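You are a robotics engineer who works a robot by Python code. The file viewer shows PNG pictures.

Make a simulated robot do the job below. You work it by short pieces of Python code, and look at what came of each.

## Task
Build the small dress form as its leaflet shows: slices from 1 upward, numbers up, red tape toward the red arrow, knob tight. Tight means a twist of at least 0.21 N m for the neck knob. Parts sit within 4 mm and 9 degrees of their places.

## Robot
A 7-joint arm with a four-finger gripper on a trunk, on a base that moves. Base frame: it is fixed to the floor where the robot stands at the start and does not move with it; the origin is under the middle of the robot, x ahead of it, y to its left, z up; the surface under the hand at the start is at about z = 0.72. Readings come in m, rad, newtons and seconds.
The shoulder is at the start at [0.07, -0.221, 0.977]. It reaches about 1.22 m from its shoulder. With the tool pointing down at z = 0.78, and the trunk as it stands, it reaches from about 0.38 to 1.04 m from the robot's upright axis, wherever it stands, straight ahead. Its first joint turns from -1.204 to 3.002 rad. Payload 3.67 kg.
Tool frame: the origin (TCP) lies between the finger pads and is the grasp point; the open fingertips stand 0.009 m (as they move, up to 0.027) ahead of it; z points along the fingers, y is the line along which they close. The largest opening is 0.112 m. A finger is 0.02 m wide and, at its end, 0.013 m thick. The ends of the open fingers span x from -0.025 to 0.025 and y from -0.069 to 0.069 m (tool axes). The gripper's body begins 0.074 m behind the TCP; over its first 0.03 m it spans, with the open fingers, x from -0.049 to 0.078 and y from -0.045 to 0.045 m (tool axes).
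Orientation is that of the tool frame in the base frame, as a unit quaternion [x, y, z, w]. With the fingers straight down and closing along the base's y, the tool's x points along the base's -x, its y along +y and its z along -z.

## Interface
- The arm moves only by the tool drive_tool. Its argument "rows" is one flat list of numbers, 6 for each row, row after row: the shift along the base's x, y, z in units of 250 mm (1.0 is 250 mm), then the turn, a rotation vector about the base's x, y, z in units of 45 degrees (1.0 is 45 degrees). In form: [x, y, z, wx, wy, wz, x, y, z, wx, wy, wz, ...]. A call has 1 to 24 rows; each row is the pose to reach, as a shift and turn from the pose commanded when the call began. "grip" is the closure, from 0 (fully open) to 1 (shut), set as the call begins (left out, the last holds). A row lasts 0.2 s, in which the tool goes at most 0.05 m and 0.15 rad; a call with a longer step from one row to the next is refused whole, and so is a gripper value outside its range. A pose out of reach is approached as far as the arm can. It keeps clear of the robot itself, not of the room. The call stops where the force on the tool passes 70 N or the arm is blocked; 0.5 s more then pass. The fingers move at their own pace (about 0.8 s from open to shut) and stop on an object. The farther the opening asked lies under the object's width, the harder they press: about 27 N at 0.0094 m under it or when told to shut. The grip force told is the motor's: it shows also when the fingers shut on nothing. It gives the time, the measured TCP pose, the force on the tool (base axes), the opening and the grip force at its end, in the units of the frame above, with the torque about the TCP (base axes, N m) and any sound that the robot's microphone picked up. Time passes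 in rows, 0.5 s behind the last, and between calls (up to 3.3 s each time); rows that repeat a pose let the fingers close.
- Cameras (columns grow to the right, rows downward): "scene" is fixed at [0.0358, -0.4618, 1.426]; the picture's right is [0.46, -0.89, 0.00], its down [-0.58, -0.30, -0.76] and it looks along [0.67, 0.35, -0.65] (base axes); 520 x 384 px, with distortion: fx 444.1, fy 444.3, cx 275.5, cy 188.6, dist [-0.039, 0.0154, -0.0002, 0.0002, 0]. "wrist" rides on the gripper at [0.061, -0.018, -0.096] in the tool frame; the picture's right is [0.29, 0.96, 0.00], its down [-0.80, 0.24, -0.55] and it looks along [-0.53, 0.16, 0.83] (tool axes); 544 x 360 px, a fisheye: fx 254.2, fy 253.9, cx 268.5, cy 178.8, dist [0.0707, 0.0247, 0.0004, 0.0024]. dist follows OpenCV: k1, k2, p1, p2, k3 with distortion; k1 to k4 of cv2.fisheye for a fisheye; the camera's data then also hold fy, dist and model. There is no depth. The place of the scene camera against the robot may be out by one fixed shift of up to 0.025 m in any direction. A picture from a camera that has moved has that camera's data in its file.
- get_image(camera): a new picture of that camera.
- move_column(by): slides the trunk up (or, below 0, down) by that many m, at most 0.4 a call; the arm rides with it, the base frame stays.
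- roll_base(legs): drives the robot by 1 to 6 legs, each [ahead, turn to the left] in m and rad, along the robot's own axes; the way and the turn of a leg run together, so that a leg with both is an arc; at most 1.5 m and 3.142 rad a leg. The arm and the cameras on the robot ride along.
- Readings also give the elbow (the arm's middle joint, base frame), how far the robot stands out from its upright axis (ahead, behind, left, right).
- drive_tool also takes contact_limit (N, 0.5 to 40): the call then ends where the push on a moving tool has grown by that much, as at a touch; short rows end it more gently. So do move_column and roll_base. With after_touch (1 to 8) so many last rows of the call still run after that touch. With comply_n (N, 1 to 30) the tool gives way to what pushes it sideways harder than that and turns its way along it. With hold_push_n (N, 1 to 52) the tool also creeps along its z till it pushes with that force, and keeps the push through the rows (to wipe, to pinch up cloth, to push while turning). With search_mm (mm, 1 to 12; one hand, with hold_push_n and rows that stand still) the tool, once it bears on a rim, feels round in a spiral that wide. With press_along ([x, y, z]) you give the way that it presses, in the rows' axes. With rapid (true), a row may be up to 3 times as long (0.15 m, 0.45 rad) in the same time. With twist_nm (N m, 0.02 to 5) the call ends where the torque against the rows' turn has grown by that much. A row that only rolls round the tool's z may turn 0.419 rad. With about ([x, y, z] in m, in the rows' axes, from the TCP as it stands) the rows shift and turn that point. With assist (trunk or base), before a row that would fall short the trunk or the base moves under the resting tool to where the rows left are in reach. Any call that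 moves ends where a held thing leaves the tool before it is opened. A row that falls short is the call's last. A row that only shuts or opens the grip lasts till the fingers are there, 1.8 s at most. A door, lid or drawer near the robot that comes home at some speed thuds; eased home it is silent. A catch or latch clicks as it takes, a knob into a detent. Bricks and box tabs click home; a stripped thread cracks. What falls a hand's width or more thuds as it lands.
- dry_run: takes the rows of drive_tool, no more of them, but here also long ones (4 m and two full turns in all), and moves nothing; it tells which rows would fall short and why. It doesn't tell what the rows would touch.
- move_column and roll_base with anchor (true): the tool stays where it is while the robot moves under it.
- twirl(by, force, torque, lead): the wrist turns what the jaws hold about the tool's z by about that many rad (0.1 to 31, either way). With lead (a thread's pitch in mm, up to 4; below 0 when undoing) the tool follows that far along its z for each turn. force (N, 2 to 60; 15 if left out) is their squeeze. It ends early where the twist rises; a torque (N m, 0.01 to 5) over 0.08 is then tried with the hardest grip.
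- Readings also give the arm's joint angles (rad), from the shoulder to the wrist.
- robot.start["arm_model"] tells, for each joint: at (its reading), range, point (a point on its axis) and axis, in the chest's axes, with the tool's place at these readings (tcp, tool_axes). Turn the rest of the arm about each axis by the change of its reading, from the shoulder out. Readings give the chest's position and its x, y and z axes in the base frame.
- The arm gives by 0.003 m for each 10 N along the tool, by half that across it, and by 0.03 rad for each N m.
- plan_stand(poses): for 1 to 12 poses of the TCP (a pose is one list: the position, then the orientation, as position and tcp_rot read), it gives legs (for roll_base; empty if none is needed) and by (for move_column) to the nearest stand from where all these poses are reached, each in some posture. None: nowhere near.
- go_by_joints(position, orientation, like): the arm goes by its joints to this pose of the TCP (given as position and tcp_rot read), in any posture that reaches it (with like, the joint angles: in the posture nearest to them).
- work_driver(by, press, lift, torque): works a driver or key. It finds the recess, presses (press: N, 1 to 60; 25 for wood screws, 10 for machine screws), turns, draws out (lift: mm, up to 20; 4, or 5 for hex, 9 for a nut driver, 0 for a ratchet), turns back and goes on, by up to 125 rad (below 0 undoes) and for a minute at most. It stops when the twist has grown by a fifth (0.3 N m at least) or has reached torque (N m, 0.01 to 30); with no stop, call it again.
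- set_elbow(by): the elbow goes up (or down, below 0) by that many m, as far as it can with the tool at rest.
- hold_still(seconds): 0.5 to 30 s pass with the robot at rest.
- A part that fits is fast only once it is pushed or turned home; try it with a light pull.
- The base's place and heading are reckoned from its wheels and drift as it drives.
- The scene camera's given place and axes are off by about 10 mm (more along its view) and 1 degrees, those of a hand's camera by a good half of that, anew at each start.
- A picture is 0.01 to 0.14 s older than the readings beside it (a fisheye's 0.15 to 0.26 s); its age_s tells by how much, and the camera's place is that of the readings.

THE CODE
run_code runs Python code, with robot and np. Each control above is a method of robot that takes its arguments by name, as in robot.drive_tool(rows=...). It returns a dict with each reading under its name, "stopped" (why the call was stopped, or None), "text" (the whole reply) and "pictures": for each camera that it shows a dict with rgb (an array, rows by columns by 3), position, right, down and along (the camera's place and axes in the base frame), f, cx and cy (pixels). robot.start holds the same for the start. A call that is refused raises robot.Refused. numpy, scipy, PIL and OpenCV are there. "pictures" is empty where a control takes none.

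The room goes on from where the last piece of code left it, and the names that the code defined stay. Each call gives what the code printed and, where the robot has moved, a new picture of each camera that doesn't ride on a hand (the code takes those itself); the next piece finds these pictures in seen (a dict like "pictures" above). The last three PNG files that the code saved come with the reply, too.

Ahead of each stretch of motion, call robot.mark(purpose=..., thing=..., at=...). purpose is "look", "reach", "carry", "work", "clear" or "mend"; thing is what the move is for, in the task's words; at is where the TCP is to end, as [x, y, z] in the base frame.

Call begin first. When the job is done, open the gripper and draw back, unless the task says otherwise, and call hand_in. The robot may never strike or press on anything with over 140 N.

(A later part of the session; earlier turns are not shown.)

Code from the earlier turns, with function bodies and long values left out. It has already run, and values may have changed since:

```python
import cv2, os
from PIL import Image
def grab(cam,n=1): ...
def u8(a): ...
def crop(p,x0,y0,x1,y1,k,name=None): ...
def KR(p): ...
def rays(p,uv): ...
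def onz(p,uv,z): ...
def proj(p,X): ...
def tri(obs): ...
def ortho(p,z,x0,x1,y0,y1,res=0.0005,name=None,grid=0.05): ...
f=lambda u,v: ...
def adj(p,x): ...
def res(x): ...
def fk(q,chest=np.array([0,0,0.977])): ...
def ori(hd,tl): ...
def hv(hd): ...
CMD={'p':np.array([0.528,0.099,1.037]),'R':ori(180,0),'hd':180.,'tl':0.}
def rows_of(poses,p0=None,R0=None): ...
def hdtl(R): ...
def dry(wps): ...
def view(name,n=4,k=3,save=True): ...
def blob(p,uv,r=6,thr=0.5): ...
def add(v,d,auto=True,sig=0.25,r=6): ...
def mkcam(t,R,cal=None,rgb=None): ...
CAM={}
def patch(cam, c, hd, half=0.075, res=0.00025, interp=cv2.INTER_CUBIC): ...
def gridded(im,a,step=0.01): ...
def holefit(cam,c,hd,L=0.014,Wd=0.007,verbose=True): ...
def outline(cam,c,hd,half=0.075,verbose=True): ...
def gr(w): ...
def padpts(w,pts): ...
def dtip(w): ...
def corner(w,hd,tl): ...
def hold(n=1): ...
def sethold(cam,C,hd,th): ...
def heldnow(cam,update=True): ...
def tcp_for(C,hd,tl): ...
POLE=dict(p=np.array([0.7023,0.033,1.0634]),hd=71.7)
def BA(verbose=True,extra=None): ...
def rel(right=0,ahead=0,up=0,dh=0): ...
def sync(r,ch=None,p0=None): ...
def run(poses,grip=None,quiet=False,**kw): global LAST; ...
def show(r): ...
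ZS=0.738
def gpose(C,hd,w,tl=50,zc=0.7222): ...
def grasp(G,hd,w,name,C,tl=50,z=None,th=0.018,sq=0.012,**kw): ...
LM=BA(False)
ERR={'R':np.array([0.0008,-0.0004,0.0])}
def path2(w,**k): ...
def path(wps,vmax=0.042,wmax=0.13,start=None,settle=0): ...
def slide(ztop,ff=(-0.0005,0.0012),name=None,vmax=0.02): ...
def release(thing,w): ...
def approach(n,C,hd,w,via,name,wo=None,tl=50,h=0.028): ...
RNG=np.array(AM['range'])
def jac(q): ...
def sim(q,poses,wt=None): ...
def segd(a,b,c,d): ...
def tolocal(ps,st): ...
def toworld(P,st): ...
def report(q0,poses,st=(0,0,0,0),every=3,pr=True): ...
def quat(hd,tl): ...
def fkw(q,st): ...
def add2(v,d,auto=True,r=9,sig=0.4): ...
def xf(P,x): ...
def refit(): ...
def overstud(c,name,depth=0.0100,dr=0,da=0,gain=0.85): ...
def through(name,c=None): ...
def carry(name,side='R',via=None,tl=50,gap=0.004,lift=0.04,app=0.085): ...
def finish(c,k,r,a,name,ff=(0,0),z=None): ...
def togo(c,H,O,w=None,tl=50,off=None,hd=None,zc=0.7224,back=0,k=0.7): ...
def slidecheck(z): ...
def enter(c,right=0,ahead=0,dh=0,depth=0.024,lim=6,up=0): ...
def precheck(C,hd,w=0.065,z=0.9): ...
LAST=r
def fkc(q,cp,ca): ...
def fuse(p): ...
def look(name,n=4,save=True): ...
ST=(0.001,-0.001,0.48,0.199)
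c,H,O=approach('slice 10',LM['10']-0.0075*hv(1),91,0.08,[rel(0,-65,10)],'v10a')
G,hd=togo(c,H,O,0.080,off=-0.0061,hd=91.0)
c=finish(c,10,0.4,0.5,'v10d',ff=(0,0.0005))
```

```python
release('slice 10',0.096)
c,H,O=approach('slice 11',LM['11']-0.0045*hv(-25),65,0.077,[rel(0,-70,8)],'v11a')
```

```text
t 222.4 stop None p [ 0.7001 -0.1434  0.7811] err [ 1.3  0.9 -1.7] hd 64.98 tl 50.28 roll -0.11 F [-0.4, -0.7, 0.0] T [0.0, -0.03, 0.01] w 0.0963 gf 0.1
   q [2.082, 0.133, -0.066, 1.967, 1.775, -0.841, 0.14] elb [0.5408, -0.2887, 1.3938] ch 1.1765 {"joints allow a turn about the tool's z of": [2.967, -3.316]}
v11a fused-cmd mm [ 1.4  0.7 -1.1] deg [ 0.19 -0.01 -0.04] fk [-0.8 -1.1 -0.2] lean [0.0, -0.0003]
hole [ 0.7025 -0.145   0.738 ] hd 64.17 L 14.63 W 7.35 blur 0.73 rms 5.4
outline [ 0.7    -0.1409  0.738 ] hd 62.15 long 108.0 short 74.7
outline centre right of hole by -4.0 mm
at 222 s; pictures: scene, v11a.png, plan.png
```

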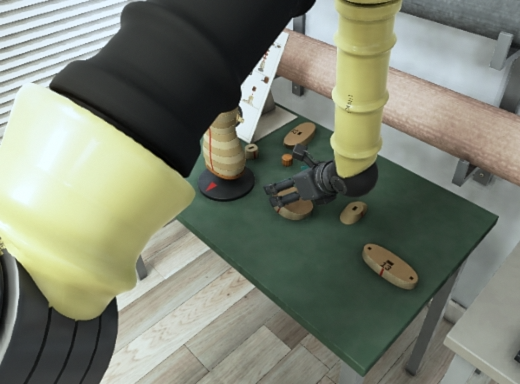

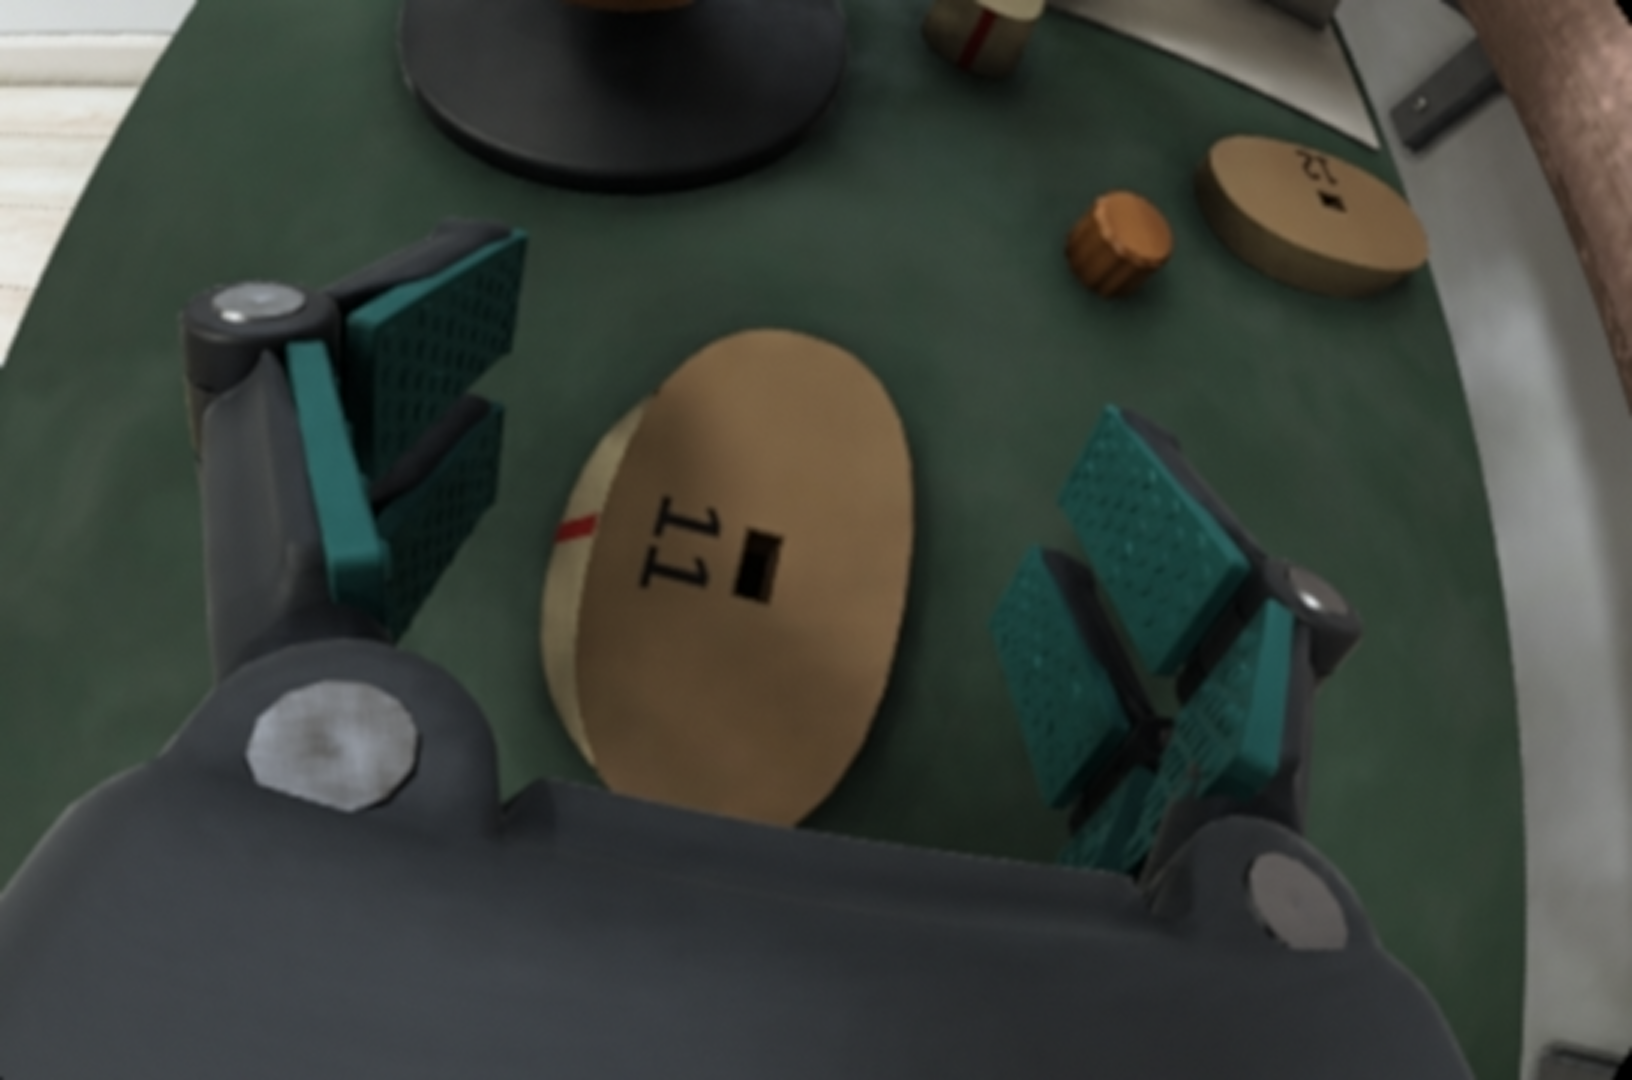

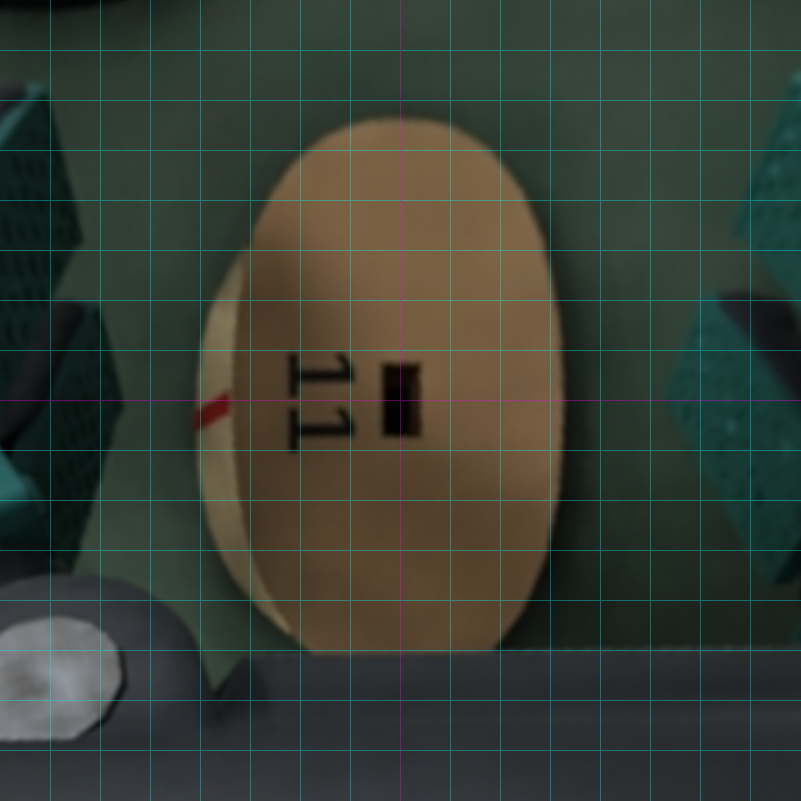

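```python
G,hd=togo(c,H,O,0.0765,off=-0.0045,hd=64.7,zc=0.7222)
c=grasp(G,hd,0.0765,'v11b',H[0])
ERR['R']=np.array([0.0005,-0.0004,-0.0007])
if c is not None and abs(LAST['width']-0.076)<0.003:
    robot.mark(purpose='carry',thing='slice 11',at=[0.698,0.035,0.992])
    c=carry('v11c',app=0.095,via=[(np.array([0.688,-0.12,0.95]),68,50)]); slidecheck(0.976)
```

```text
t 224.4 stop None p [ 0.6978 -0.1443  0.7544] err [ 0.4 -0.7 -1. ] hd 64.52 tl 50.17 roll -0.11 F [0.1, -0.4, -0.4] T [0.0, 0.05, 0.02] w 0.0755 gf 27.4
   q [2.03, 0.145, -0.054, 1.946, 1.805, -0.84, 0.098] elb [0.5512, -0.2941, 1.3725] ch 1.1764 {'mean force': [-0.17, -0.17, 0.05], "joints allow a turn about the tool's z of": [2.967, -3.316]}
v11b fused-cmd mm [ 0.6 -0.9 -1.6] deg [ 0.21  0.02 -0.17] fk [-0.2 -1.6 -0.5] lean [0.0002, -0.0003]
hole [ 0.7027 -0.1446  0.738 ] hd 63.86 L 14.54 W 7.52 blur 0.60 rms 8.3
held {'H': array([-0.0109,  0.0043,  0.0116]), 'ax': array([0.6404, 0.0117, 0.768 ]), 'n': array([ 0.7681, -0.0019, -0.6404]), 'th': 0.018, 'dz': np.float64(-0.016312351458465102)}
t 227.9 stop None p [0.6981 0.0329 1.1022] err [ 1.1 -0.2 -0.1] hd 71.95 tl 50.16 roll -0.00 F [0.3, -0.6, -0.8] T [-0.02, 0.0, 0.02] w 0.0755 gf 27.2
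   q [2.663, -0.145, 0.084, 2.049, 1.515, -0.836, 0.812] elb [0.339, -0.1386, 1.6183] ch 1.176 {"joints allow a turn about the tool's z of": [2.094, -6.109]}
v11c fused-cmd mm [ 1.   0.1 -1.2] deg [ 0.19 -0.08 -0.17] fk [ 0.3 -0.9  1.3] lean [0.0003, -0.0002]
hole top [0.7027 0.0337 1.0853] stud rel: right -0.38 ahead -0.67 up -21.46
slide: q [ 2.48 -0.13  0.1   2.05  1.68 -0.79  0.56] forearm 0.186 err 0.000 margin 0.26
at 228 s; pictures: scene, v11b.png, thr.png
```

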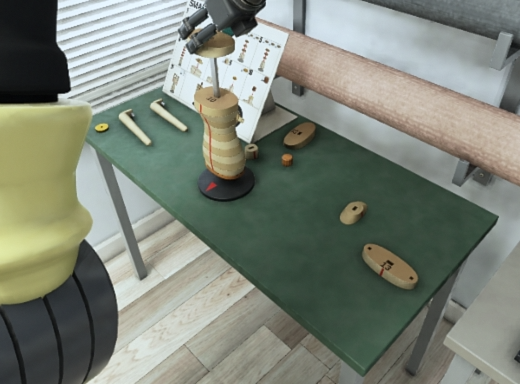

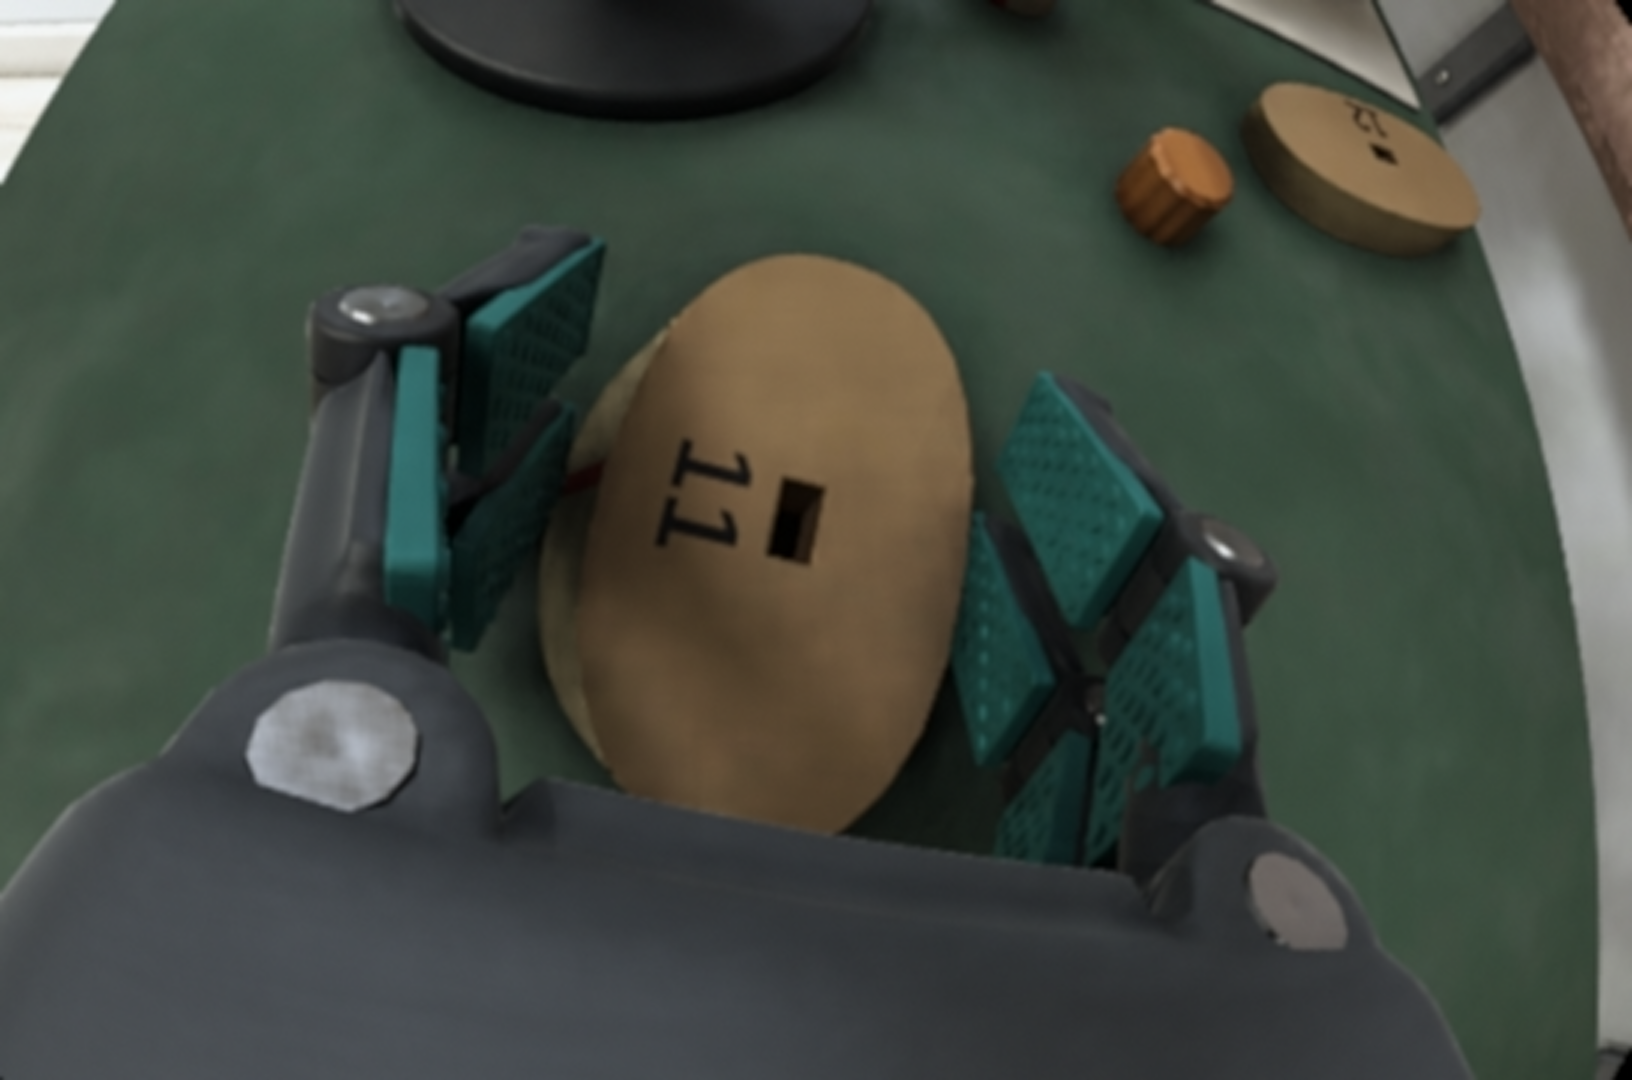

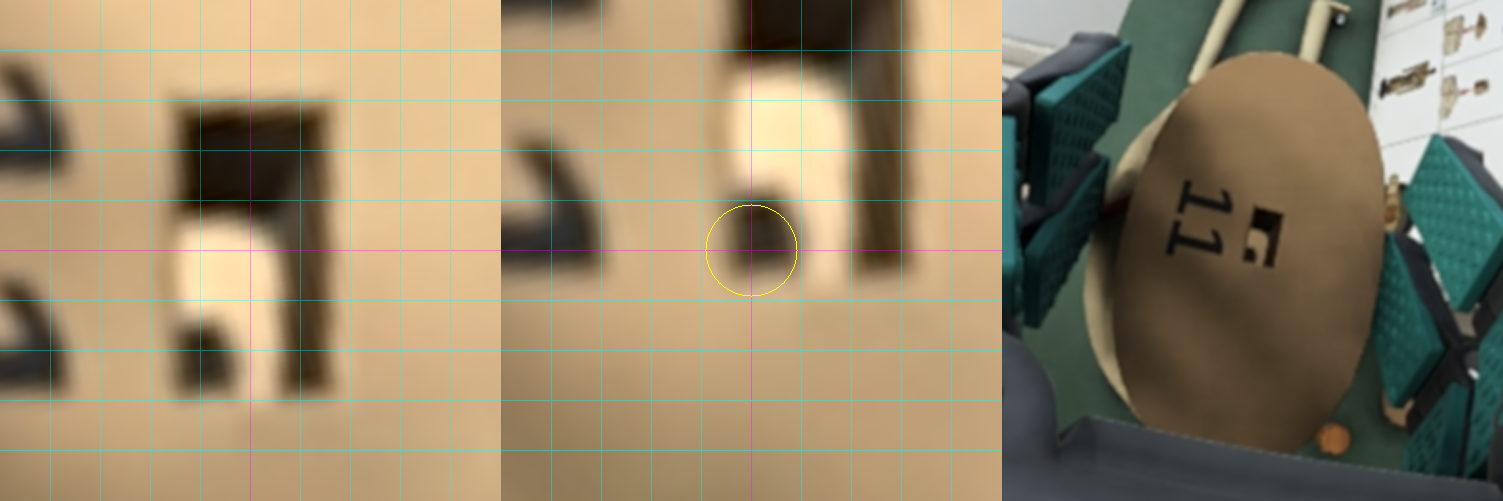

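```python
c=finish(c,11,-0.05,0.1,'v11d',ff=(0,0.0005),z=0.9757)
```

```text
t 230.0 stop None p [0.6959 0.0338 1.0743] err [-1.   0.6 -0.6] hd 72.09 tl 50.17 roll 0.06 F [-0.3, 0.2, -1.6] T [0.02, 0.01, -0.01] w 0.0755 gf 26.8
   q [2.62, -0.141, 0.087, 2.054, 1.557, -0.824, 0.747] elb [0.3586, -0.1401, 1.6035] ch 1.1764 {"joints allow a turn about the tool's z of": [2.269, -6.109]}
t 231.9 stop None p [0.6971 0.0343 0.9908] err [ 0.2  0.9 -0.9] hd 71.95 tl 50.16 roll -0.00 F [-1.4, 0.9, 0.2] T [-0.01, 0.04, 0.01] w 0.0755 gf 27.0
   q [2.471, -0.112, 0.108, 2.053, 1.676, -0.773, 0.546] elb [0.4197, -0.1558, 1.5589] ch 1.1764 {"joints allow a turn about the tool's z of": [2.443, -2.094]}
v11d fused-cmd mm [ 0.2  0.1 -0.5] deg [ 0.16 -0.09 -0.17] fk [ 0.1 -0.3  0.2] lean [0.0, -0.0002]
top at [0.7018 0.034  0.9754] wanted 0.9757
at 232 s; pictures: scene, v11d.png, sc.png
```

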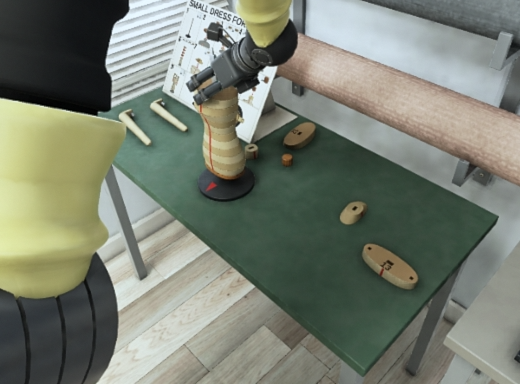

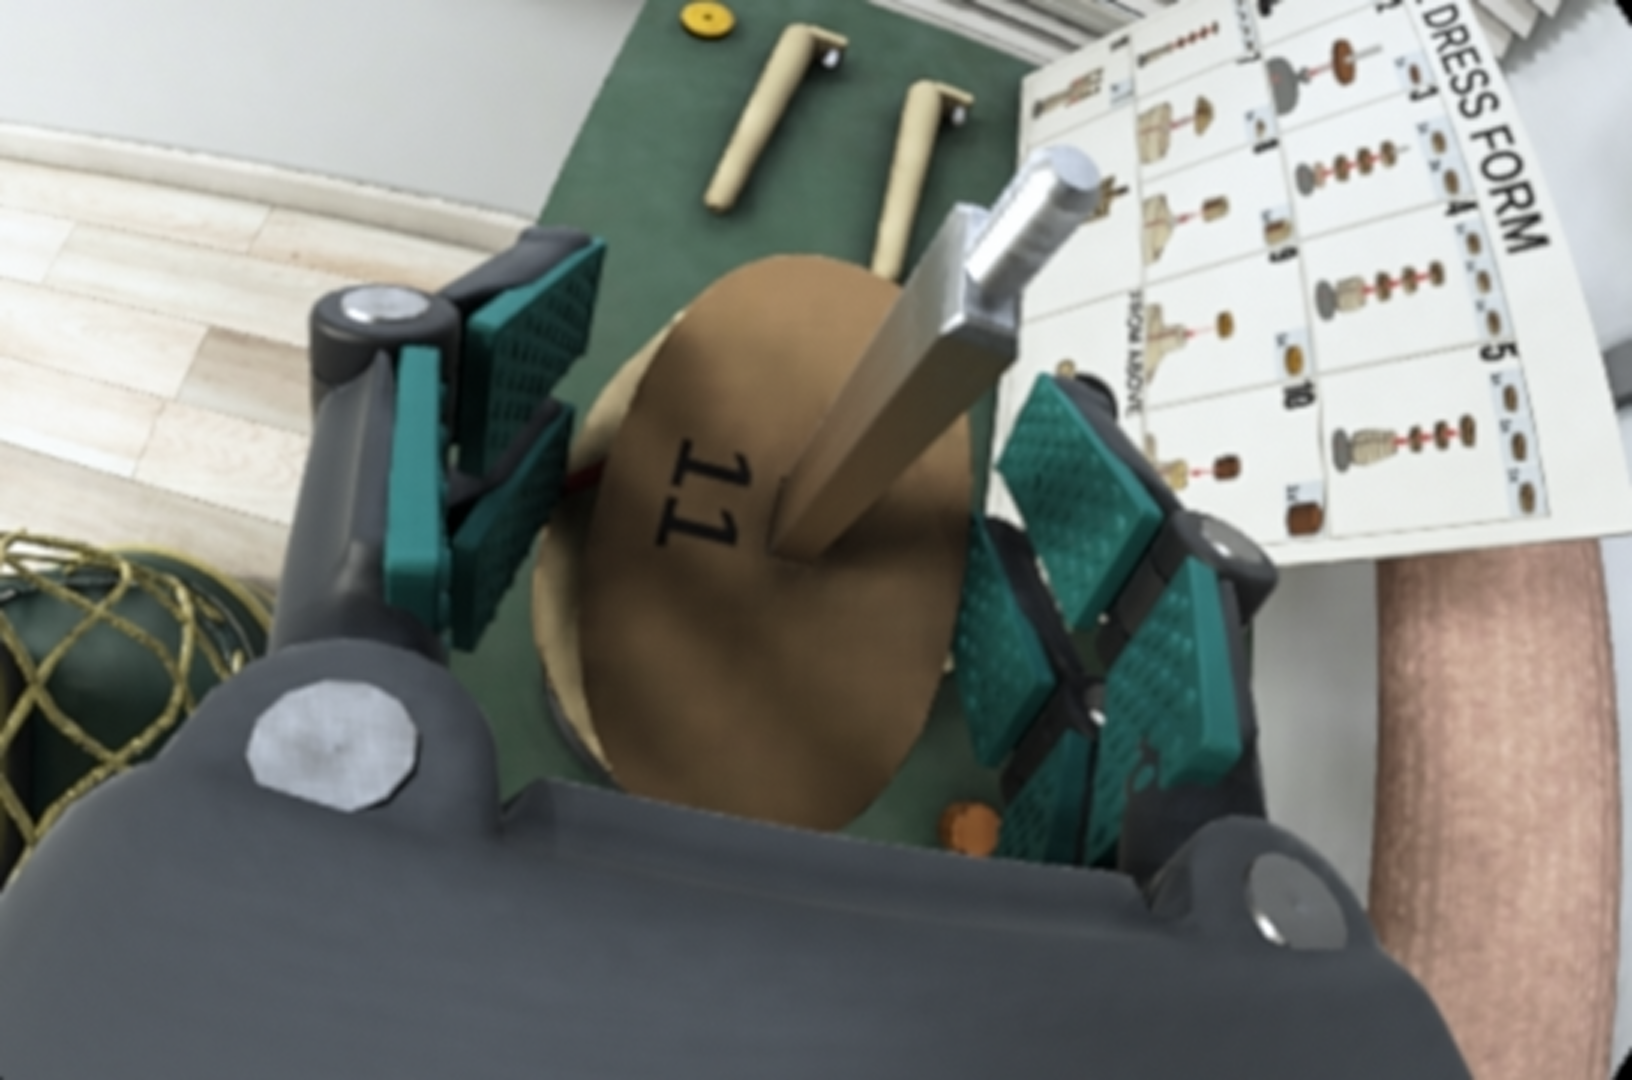

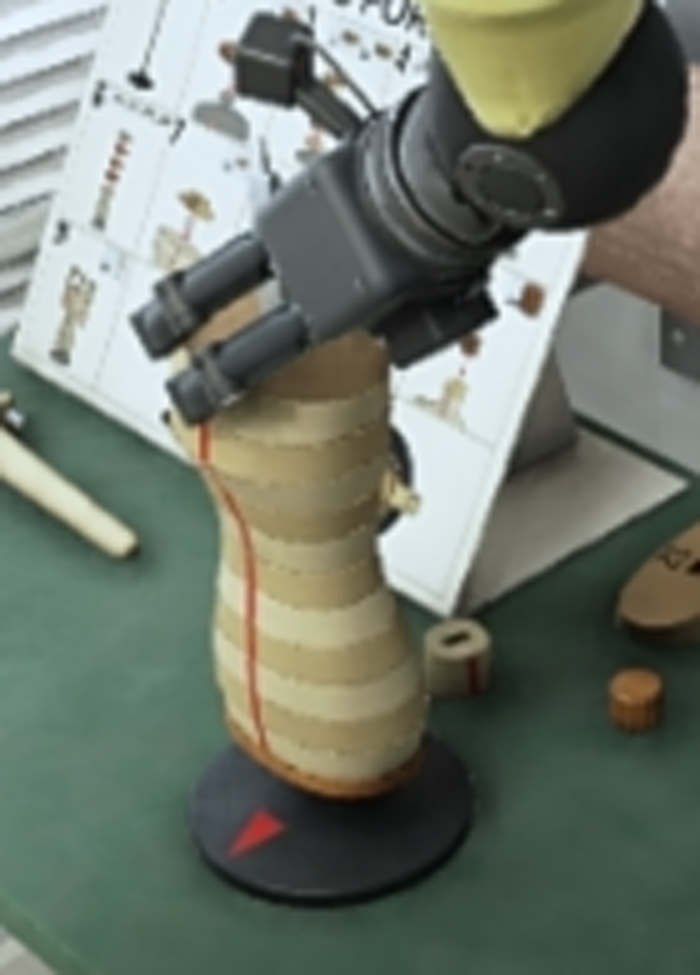

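```python
for v in ('v8a','v11a'): holefit(CAM[v],LM['12'],-6)
H12=holefit(CAM['v8a'],LM['12'],-6); O12=outline(CAM['v8a'],LM['12'],-6,half=0.08)
def arm_clear(q0,poses):
    o=sim(q0,tolocal(poses,ST)); out=[]
    for (q,e) in o:
        t,R,P,_=fk(q); P=toworld(P,ST); t=toworld(t,ST); b=t+(P[5]-t)*0.35
        pa=np.r_[POLE['p'][:2],0.75]; pb=POLE['p']
        out.append([segd(P[3],P[5],pa,pb),min(segd(P[3],P[5],LM['lBR'],LM['lTR']),segd(b,P[5],LM['lBR'],LM['lTR'])),e,np.min(np.minimum(q-RNG[:,0],RNG[:,1]-q))])
    out=np.array(out); print('  fore-pole %.3f  leaflet %.3f err %.3f margin %.2f'%(out[:,0].min(),out[:,1].min(),out[:,2].max(),out[:,3].min()),np.round(o[-1][0],2),np.round(P[3],2)); return o[-1][0]
for tl in (0,12,20,30):
    G=gpose(LM['12'],-6,0.065,tl); W=[rel(0,-70,8),(np.array([0.80,-0.13,0.97]),35,(50+tl)/2),(G+[-0.01,-0.01,0.08],-6,tl),(G,-6,tl)]
    print(tl); q=arm_clear(LAST['joint angles'],path(W)); dry(W+[(G+[0,0,0.08],-6,tl),(np.array([0.80,-0.08,1.09]),40,tl),(np.array([0.702,0.034,1.1]),72,tl),(np.array([0.702,0.034,1.01]),72,tl)])
```

```text
hole [ 0.95   -0.048   0.7382] hd -7.39 L 14.13 W 6.91 blur 1.09 rms 5.0
hole [ 0.9501 -0.0479  0.7382] hd -6.19 L 13.28 W 6.20 blur 1.60 rms 4.9
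hole [ 0.95   -0.048   0.7382] hd -7.39 L 14.13 W 6.91 blur 1.09 rms 5.0
outline [ 0.9499 -0.0573  0.7382] hd -4.21 long 127.0 short 73.1
0
  fore-pole 0.107  leaflet 0.114 err 0.058 margin 0.00 [ 1.65 -0.4  -0.73  0.87  0.92 -1.05  3.  ] [ 0.56 -0.04  1.19]
would fall short: row 3, 4, 5 (row 3: joint 2, 7 at its end (1 is at the shoulder); short by 0.016 m and 0.07 rad; another posture of the arm reaches the last pose; with assist the robot looks for a place from which the rows are in reach)
12
  fore-pole 0.112  leaflet 0.107 err 0.049 margin 0.00 [ 1.81 -0.4  -0.45  1.1   0.77 -0.66  3.  ] [ 0.55 -0.03  1.26]
would fall short: row 3, 4, 5 (row 3: joint 2, 7 at its end (1 is at the shoulder); short by 0.008 m and 0.035 rad; another posture of the arm reaches the last pose; with assist the robot looks for a place from which the rows are in reach)
20
  fore-pole 0.103  leaflet 0.108 err 0.041 margin 0.00 [ 1.87 -0.4  -0.33  1.22  0.73 -0.43  3.  ] [ 0.54 -0.03  1.29]
every row is in reach
30
  fore-pole 0.105  leaflet 0.085 err 0.000 margin 0.18 [ 1.94 -0.22  0.07  1.34  2.11  0.18  1.33] [ 0.56 -0.1   1.33]
every row is in reach
at 232 s; pictures: scene
```

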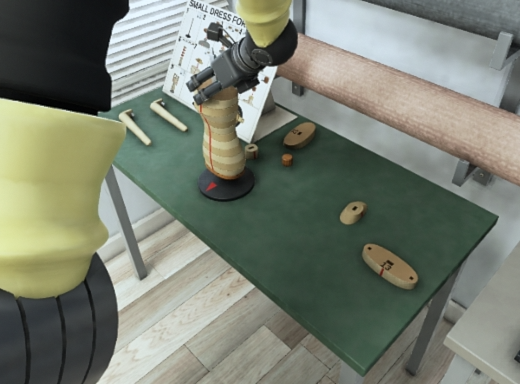

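```python
def corner(w,hd,tl): return ori(hd,tl)@np.array([-0.025 if tl>5 else 0,0,dtip(w)])
G=gpose(LM['12'],173,0.065,0); W12=[rel(0,-70,12),(np.array([0.78,-0.14,0.97]),115,22),(G+[-0.015,-0.02,0.11],168,2),(G+[0,0,0.03],173,0)]
q=arm_clear(LAST['joint angles'],path(W12+[(G,173,0)]))
W2=[(G+[-0.005,-0.005,0.08],173,0),(np.array([0.86,-0.09,1.03]),195,0),(np.array([0.76,-0.02,1.11]),235,0),(np.array([0.702,0.034,1.1]),252,0),(np.array([0.702,0.034,1.002]),252,0)]
q=arm_clear(q,path(W2,start=(G,173,0)))
dry(W12+[(G,173,0)]+W2);
```

```text
fore-pole 0.114  leaflet 0.076 err 0.000 margin 0.08 [ 1.8  -0.32 -0.23  0.98  0.4  -0.86  0.12] [ 0.56 -0.06  1.25]
  fore-pole 0.122  leaflet 0.077 err 0.000 margin 0.08 [ 2.54 -0.27  0.26  1.8   0.11 -0.7  -0.96] [ 0.38 -0.07  1.57]
every row is in reach
at 232 s; pictures: scene
```

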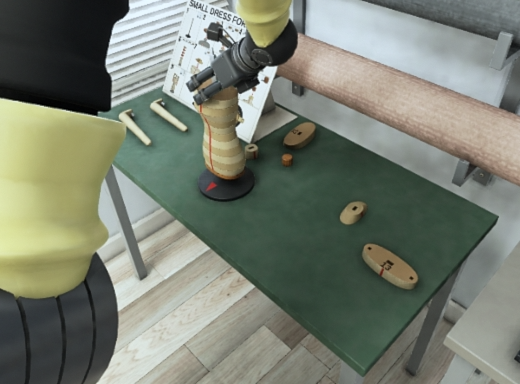

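```python
release('slice 11',0.088)
c,H,O=approach('slice 12',np.array([0.9500,-0.0482,ZS]),173,0.065,W12[:3],'v12a',tl=0,h=0.035)
arm_clear(LAST['joint angles'],path([rel(0,0,-35)]));
```

```text
t 237.1 stop None p [ 0.9511 -0.0496  0.7778] err [ 1.1 -1.4 -2.7] hd 172.89 tl 0.13 roll 0.22 F [-0.6, 0.3, 0.2] T [-0.04, -0.01, 0.0] w 0.0883 gf 0.0
   q [1.864, -0.25, -0.089, 1.005, 0.213, -0.862, 0.208] elb [0.5667, -0.0903, 1.285] ch 1.176 {"joints allow a turn about the tool's z of": [2.967, -3.665]}
v12a fused-cmd mm [ 1.3 -1.2 -1.3] deg [ 0.3  -0.01 -0.12] fk [-0.2 -0.9 -2. ] lean [0.0006, -0.0002]
hole [ 0.9489 -0.0499  0.738 ] hd 172.75 L 14.19 W 7.42 blur 0.64 rms 11.9
outline [ 0.9493 -0.0502  0.738 ] hd 172.13 long 124.6 short 58.0
outline centre right of hole by -0.2 mm
  fore-pole 0.128  leaflet 0.075 err 0.000 margin 0.15 [ 1.81 -0.25 -0.1   0.97  0.21 -0.84  0.21] [ 0.57 -0.09  1.26]
at 237 s; pictures: scene, v12a.png, plan.png
```

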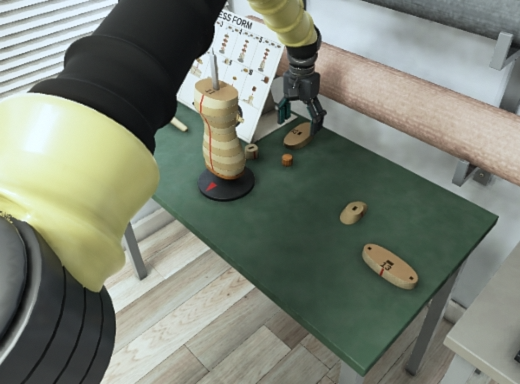

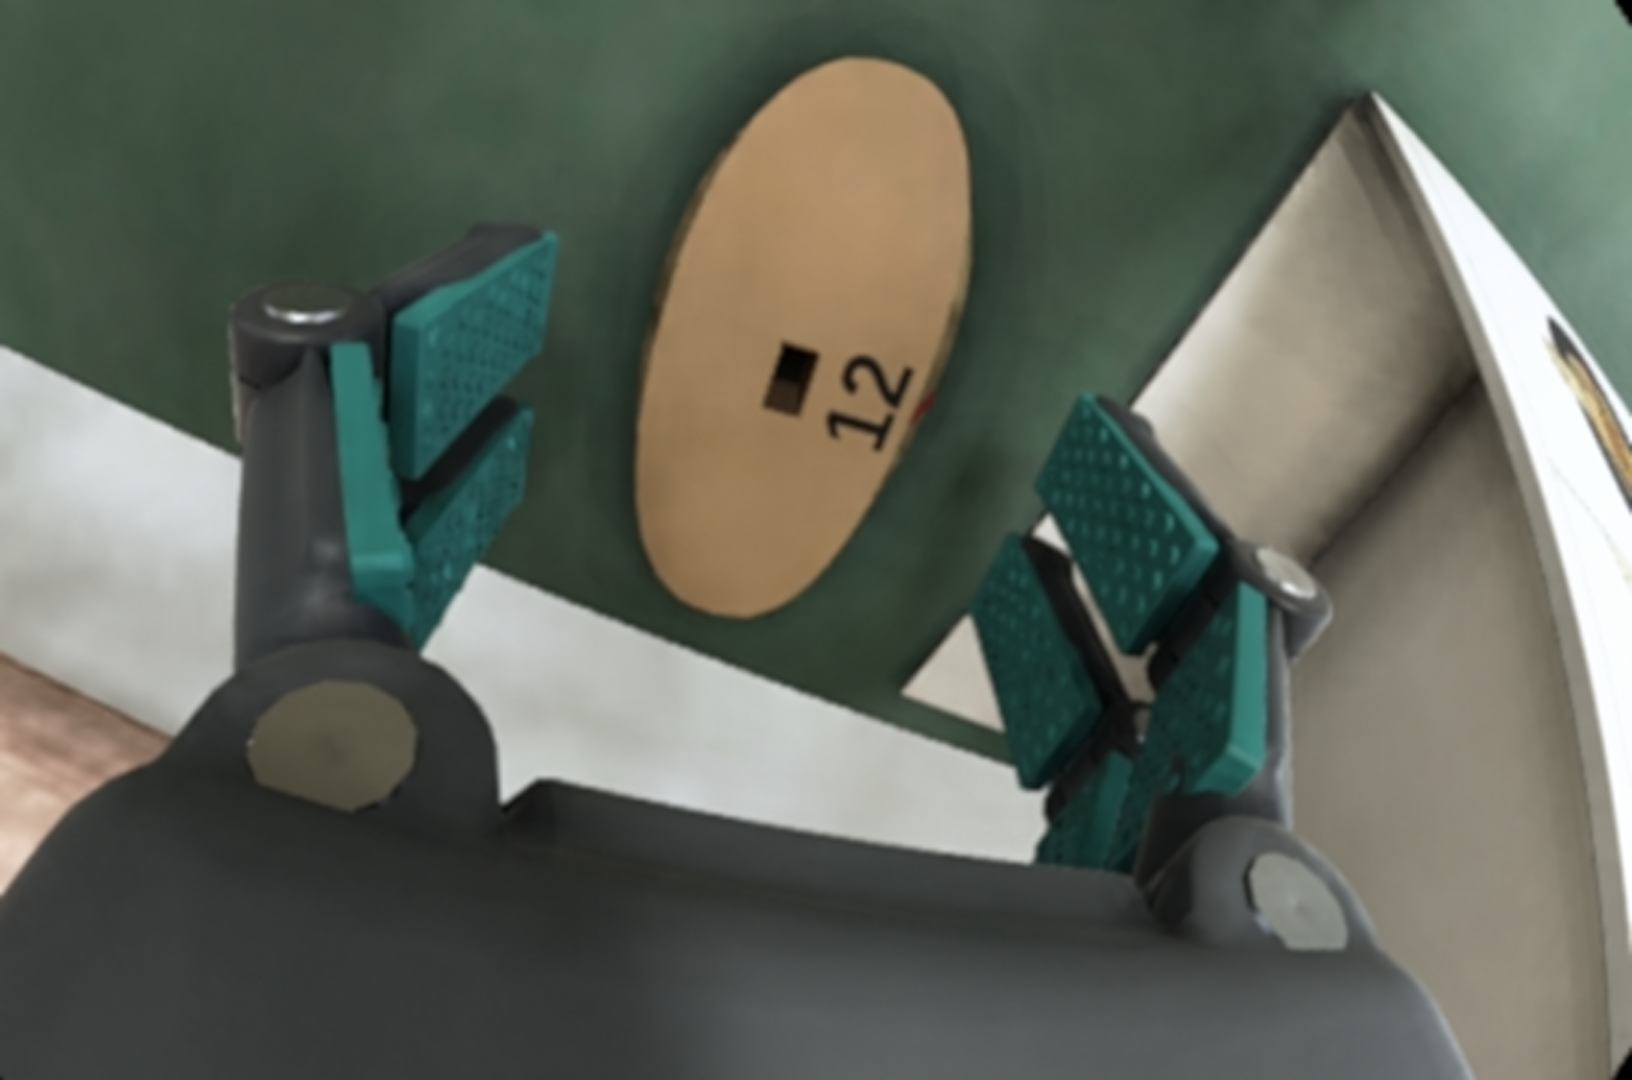

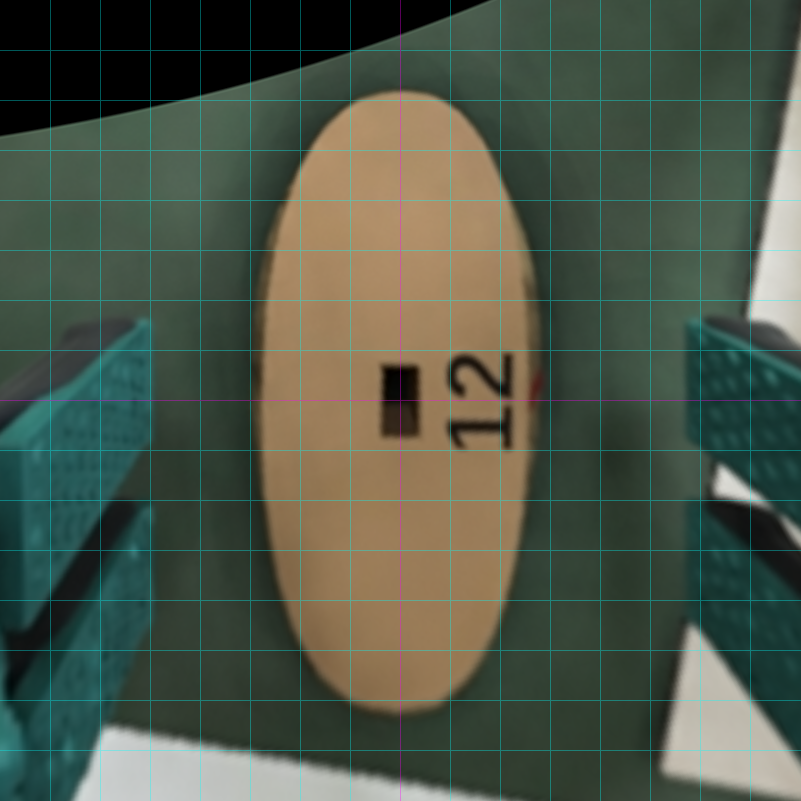

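```python
print(CMD, POLE, ERR, ST)
s=grab('scene',6); crop(s,0,0,520,384,3,'sc.png')
Image.fromarray(u8(cv2.resize(c['rgb'].astype(np.float32),None,fx=3,fy=3,interpolation=cv2.INTER_CUBIC))).save('w.png')
```

```text
{'p': array([ 0.95  , -0.0482,  0.7805]), 'R': array([[-0.9925,  0.1219, -0.    ],
       [ 0.1219,  0.9925,  0.    ],
       [ 0.    ,  0.    , -1.    ]]), 'hd': np.float64(173.0), 'tl': np.float64(0.0)} {'p': array([0.7021, 0.0332, 1.0638]), 'hd': np.float64(72.07469989031993)} {'R': array([ 0.0005, -0.0004, -0.0007]), 'L': array([-0.0002, -0.0008,  0.    ])} (0.001, -0.001, 0.48, 0.199)
at 237 s; pictures: sc.png, w.png
```

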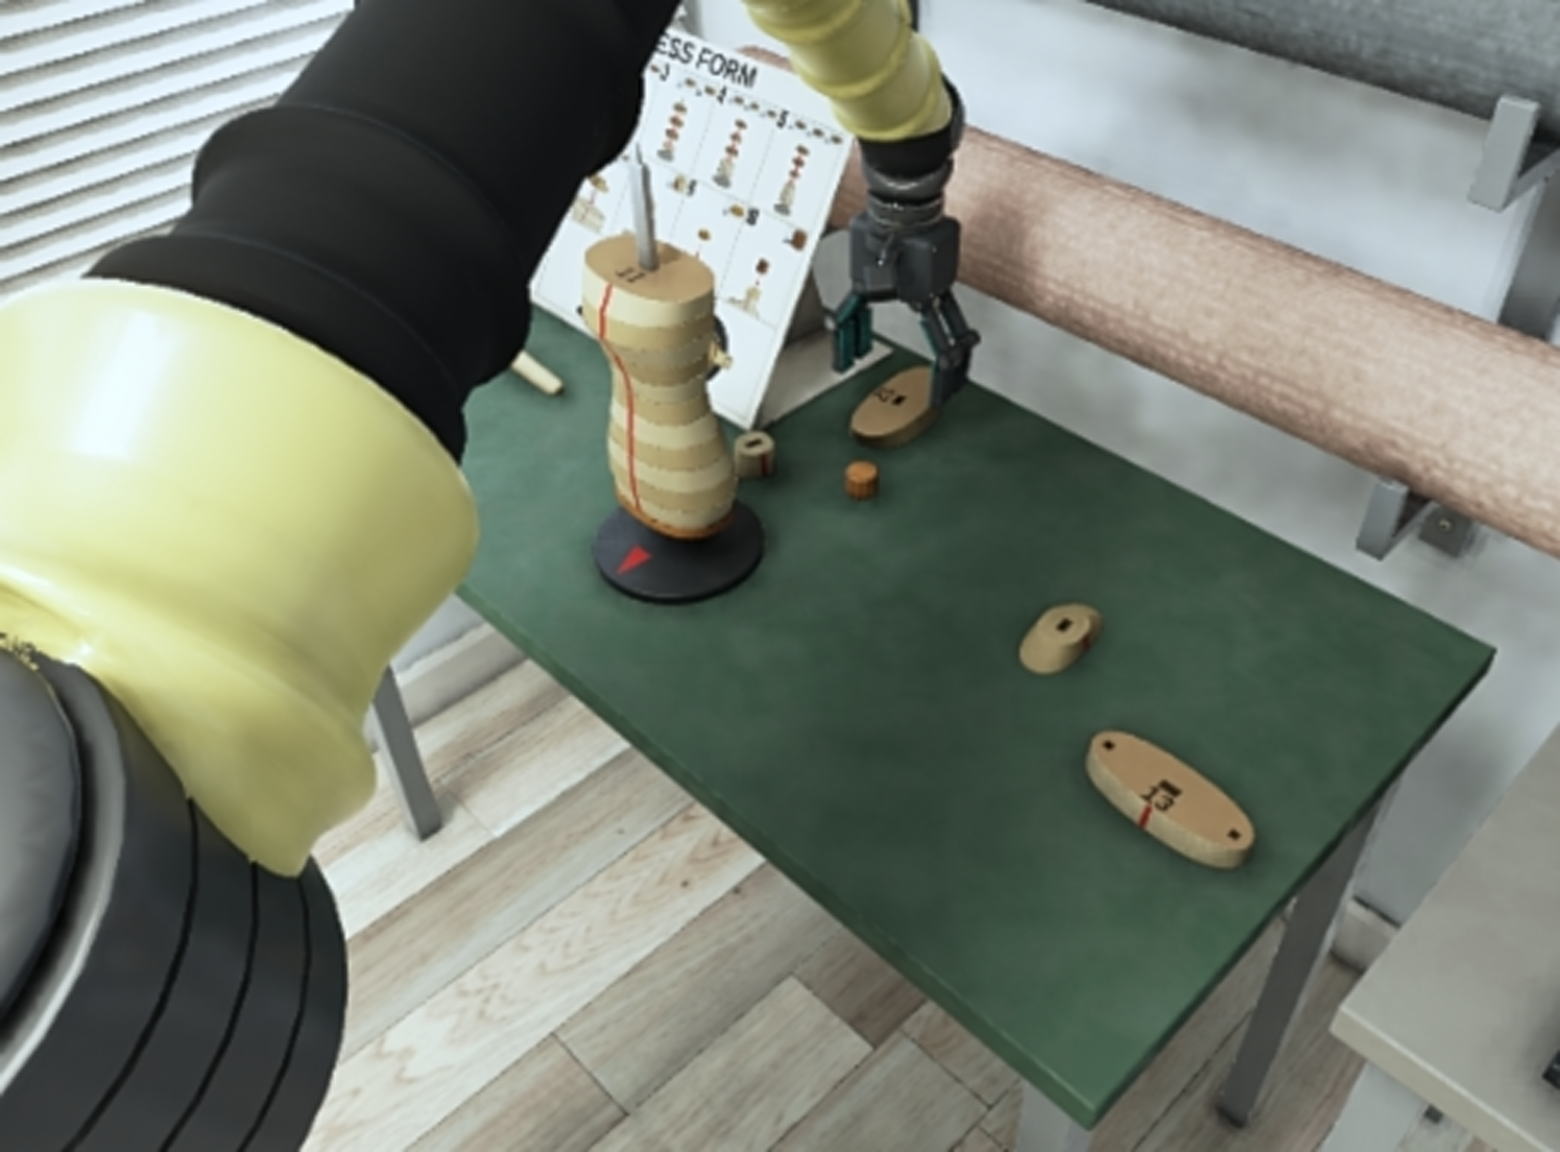

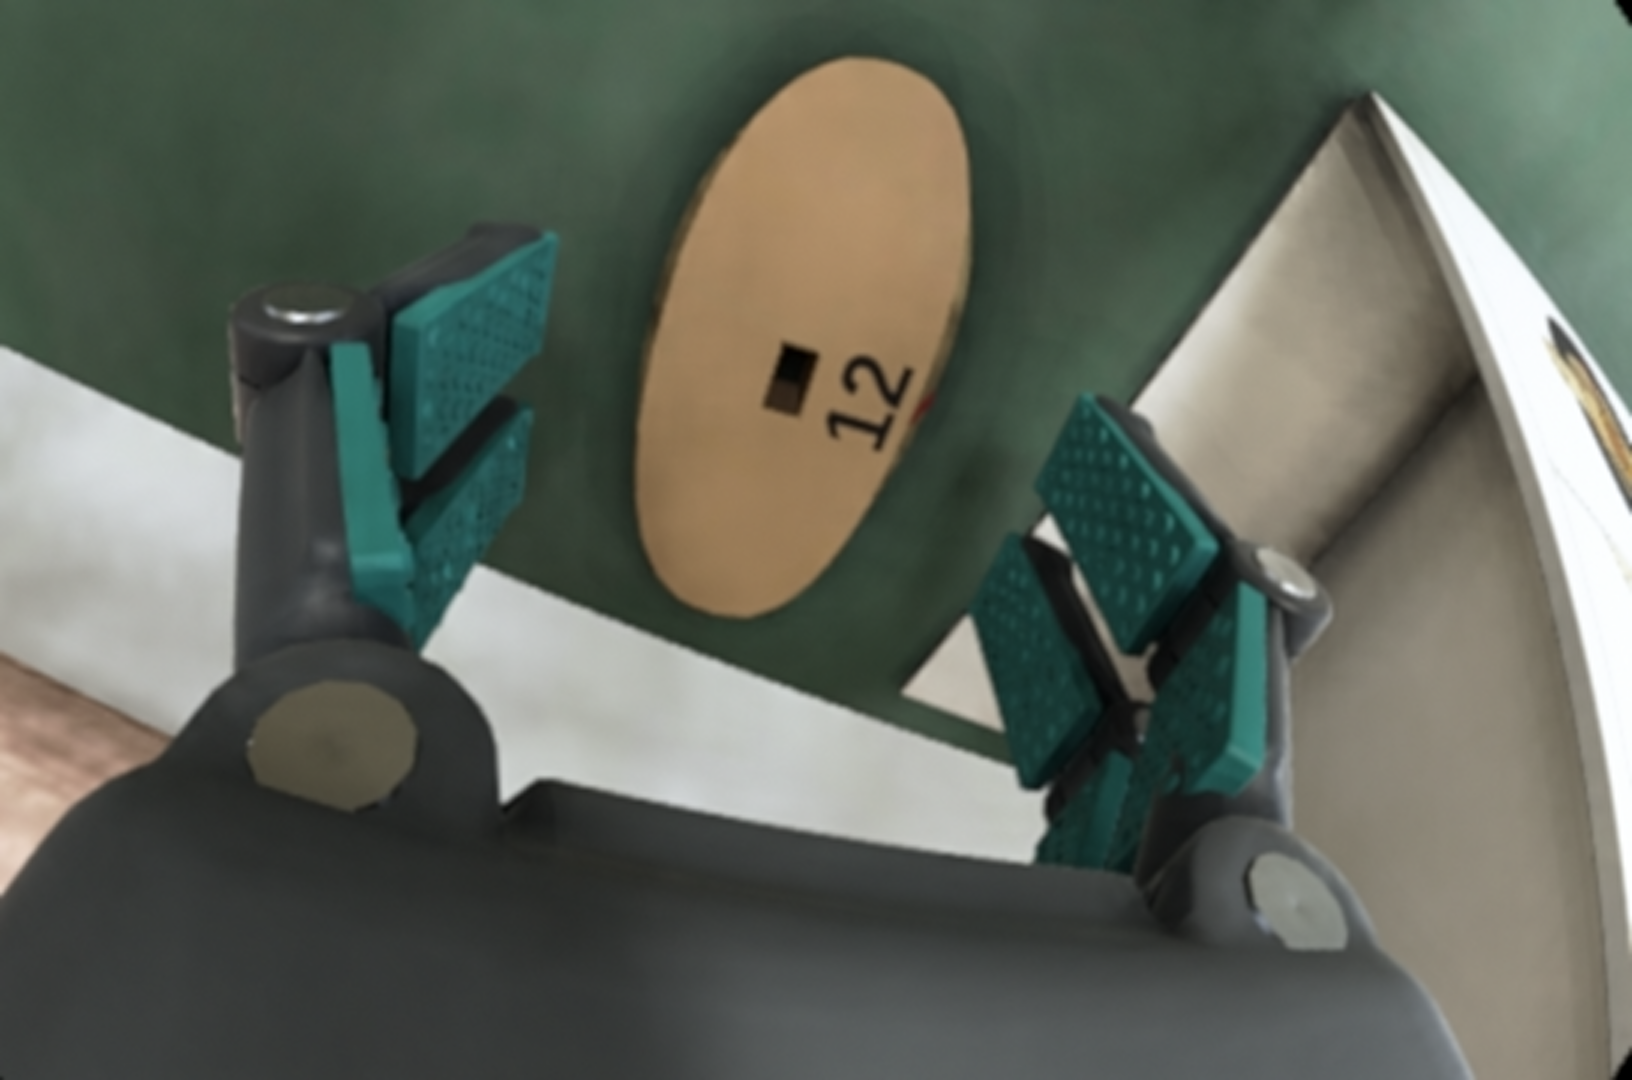

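```python
G,hd=togo(c,H,O,0.065,tl=0,off=0,hd=173,zc=0.7218); print(G,hd,CMD['p'])
c=grasp(G,hd,0.065,'v12b',H[0],tl=0)
print(LAST['text'])
```

```text
[ 0.9481 -0.049   0.7458] 173 [ 0.95   -0.0482  0.7805]
t 239.1 stop None p [ 0.9484 -0.0487  0.7464] err [0.3 0.3 0.6] hd 172.78 tl 0.14 roll 0.34 F [-0.1, 0.4, 3.0] T [0.04, -0.03, 0.01] w 0.0634 gf 24.6
   q [1.817, -0.248, -0.093, 0.984, 0.209, -0.836, 0.211] elb [0.5714, -0.0933, 1.2645] ch 1.1761 {'mean force': [-0.36, 0.16, 1.71], "joints allow a turn about the tool's z of": [2.967, -3.665]}
v12b fused-cmd mm [-0.  -0.7  1. ] deg [ 0.33 -0.   -0.19] fk [-0.8 -0.4 -2. ] lean [0.0, -0.0001]
hole [ 0.9504 -0.0506  0.738 ] hd 172.45 L 14.77 W 7.78 blur 0.46 rms 12.7
held {'H': array([-0.0025, -0.0005,  0.0088]), 'ax': array([1.    , 0.0062, 0.0007]), 'n': array([ 0.0006,  0.0057, -1.    ]), 'th': 0.018, 'dz': np.float64(-0.016312351458465102)}
time_s: 239.1
position: [0.9484, -0.0487, 0.7464]
tcp_rot: [0.063, 0.998, 0.003, -0.001]
force: [-0.1, 0.4, 3.0]
mean force: [-0.36, 0.16, 1.71]
torque: [0.04, -0.03, 0.01]
width: 0.0634
gripper_force: 24.6
joint angles: [1.817, -0.248, -0.093, 0.984, 0.209, -0.836, 0.211]
elbow: [0.5714, -0.0933, 1.2645]
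joints allow a turn about the tool's z of: [2.967, -3.665]
trunk travel left (down, up): [-0.624, 0.216]
robot x, y, heading: [-0.0015, -0.0017, 0.01]
stands out: [1.005, 0.28, 0.3, 0.303]
chest position: [0.0002, 0.0001, 1.1761]
chest axes: [[1.0, 0.0084, 0.0], [-0.0084, 1.0, 0.0001], [0.0, -0.0001, 1.0]]
at 239 s; pictures: scene, v12b.png
```

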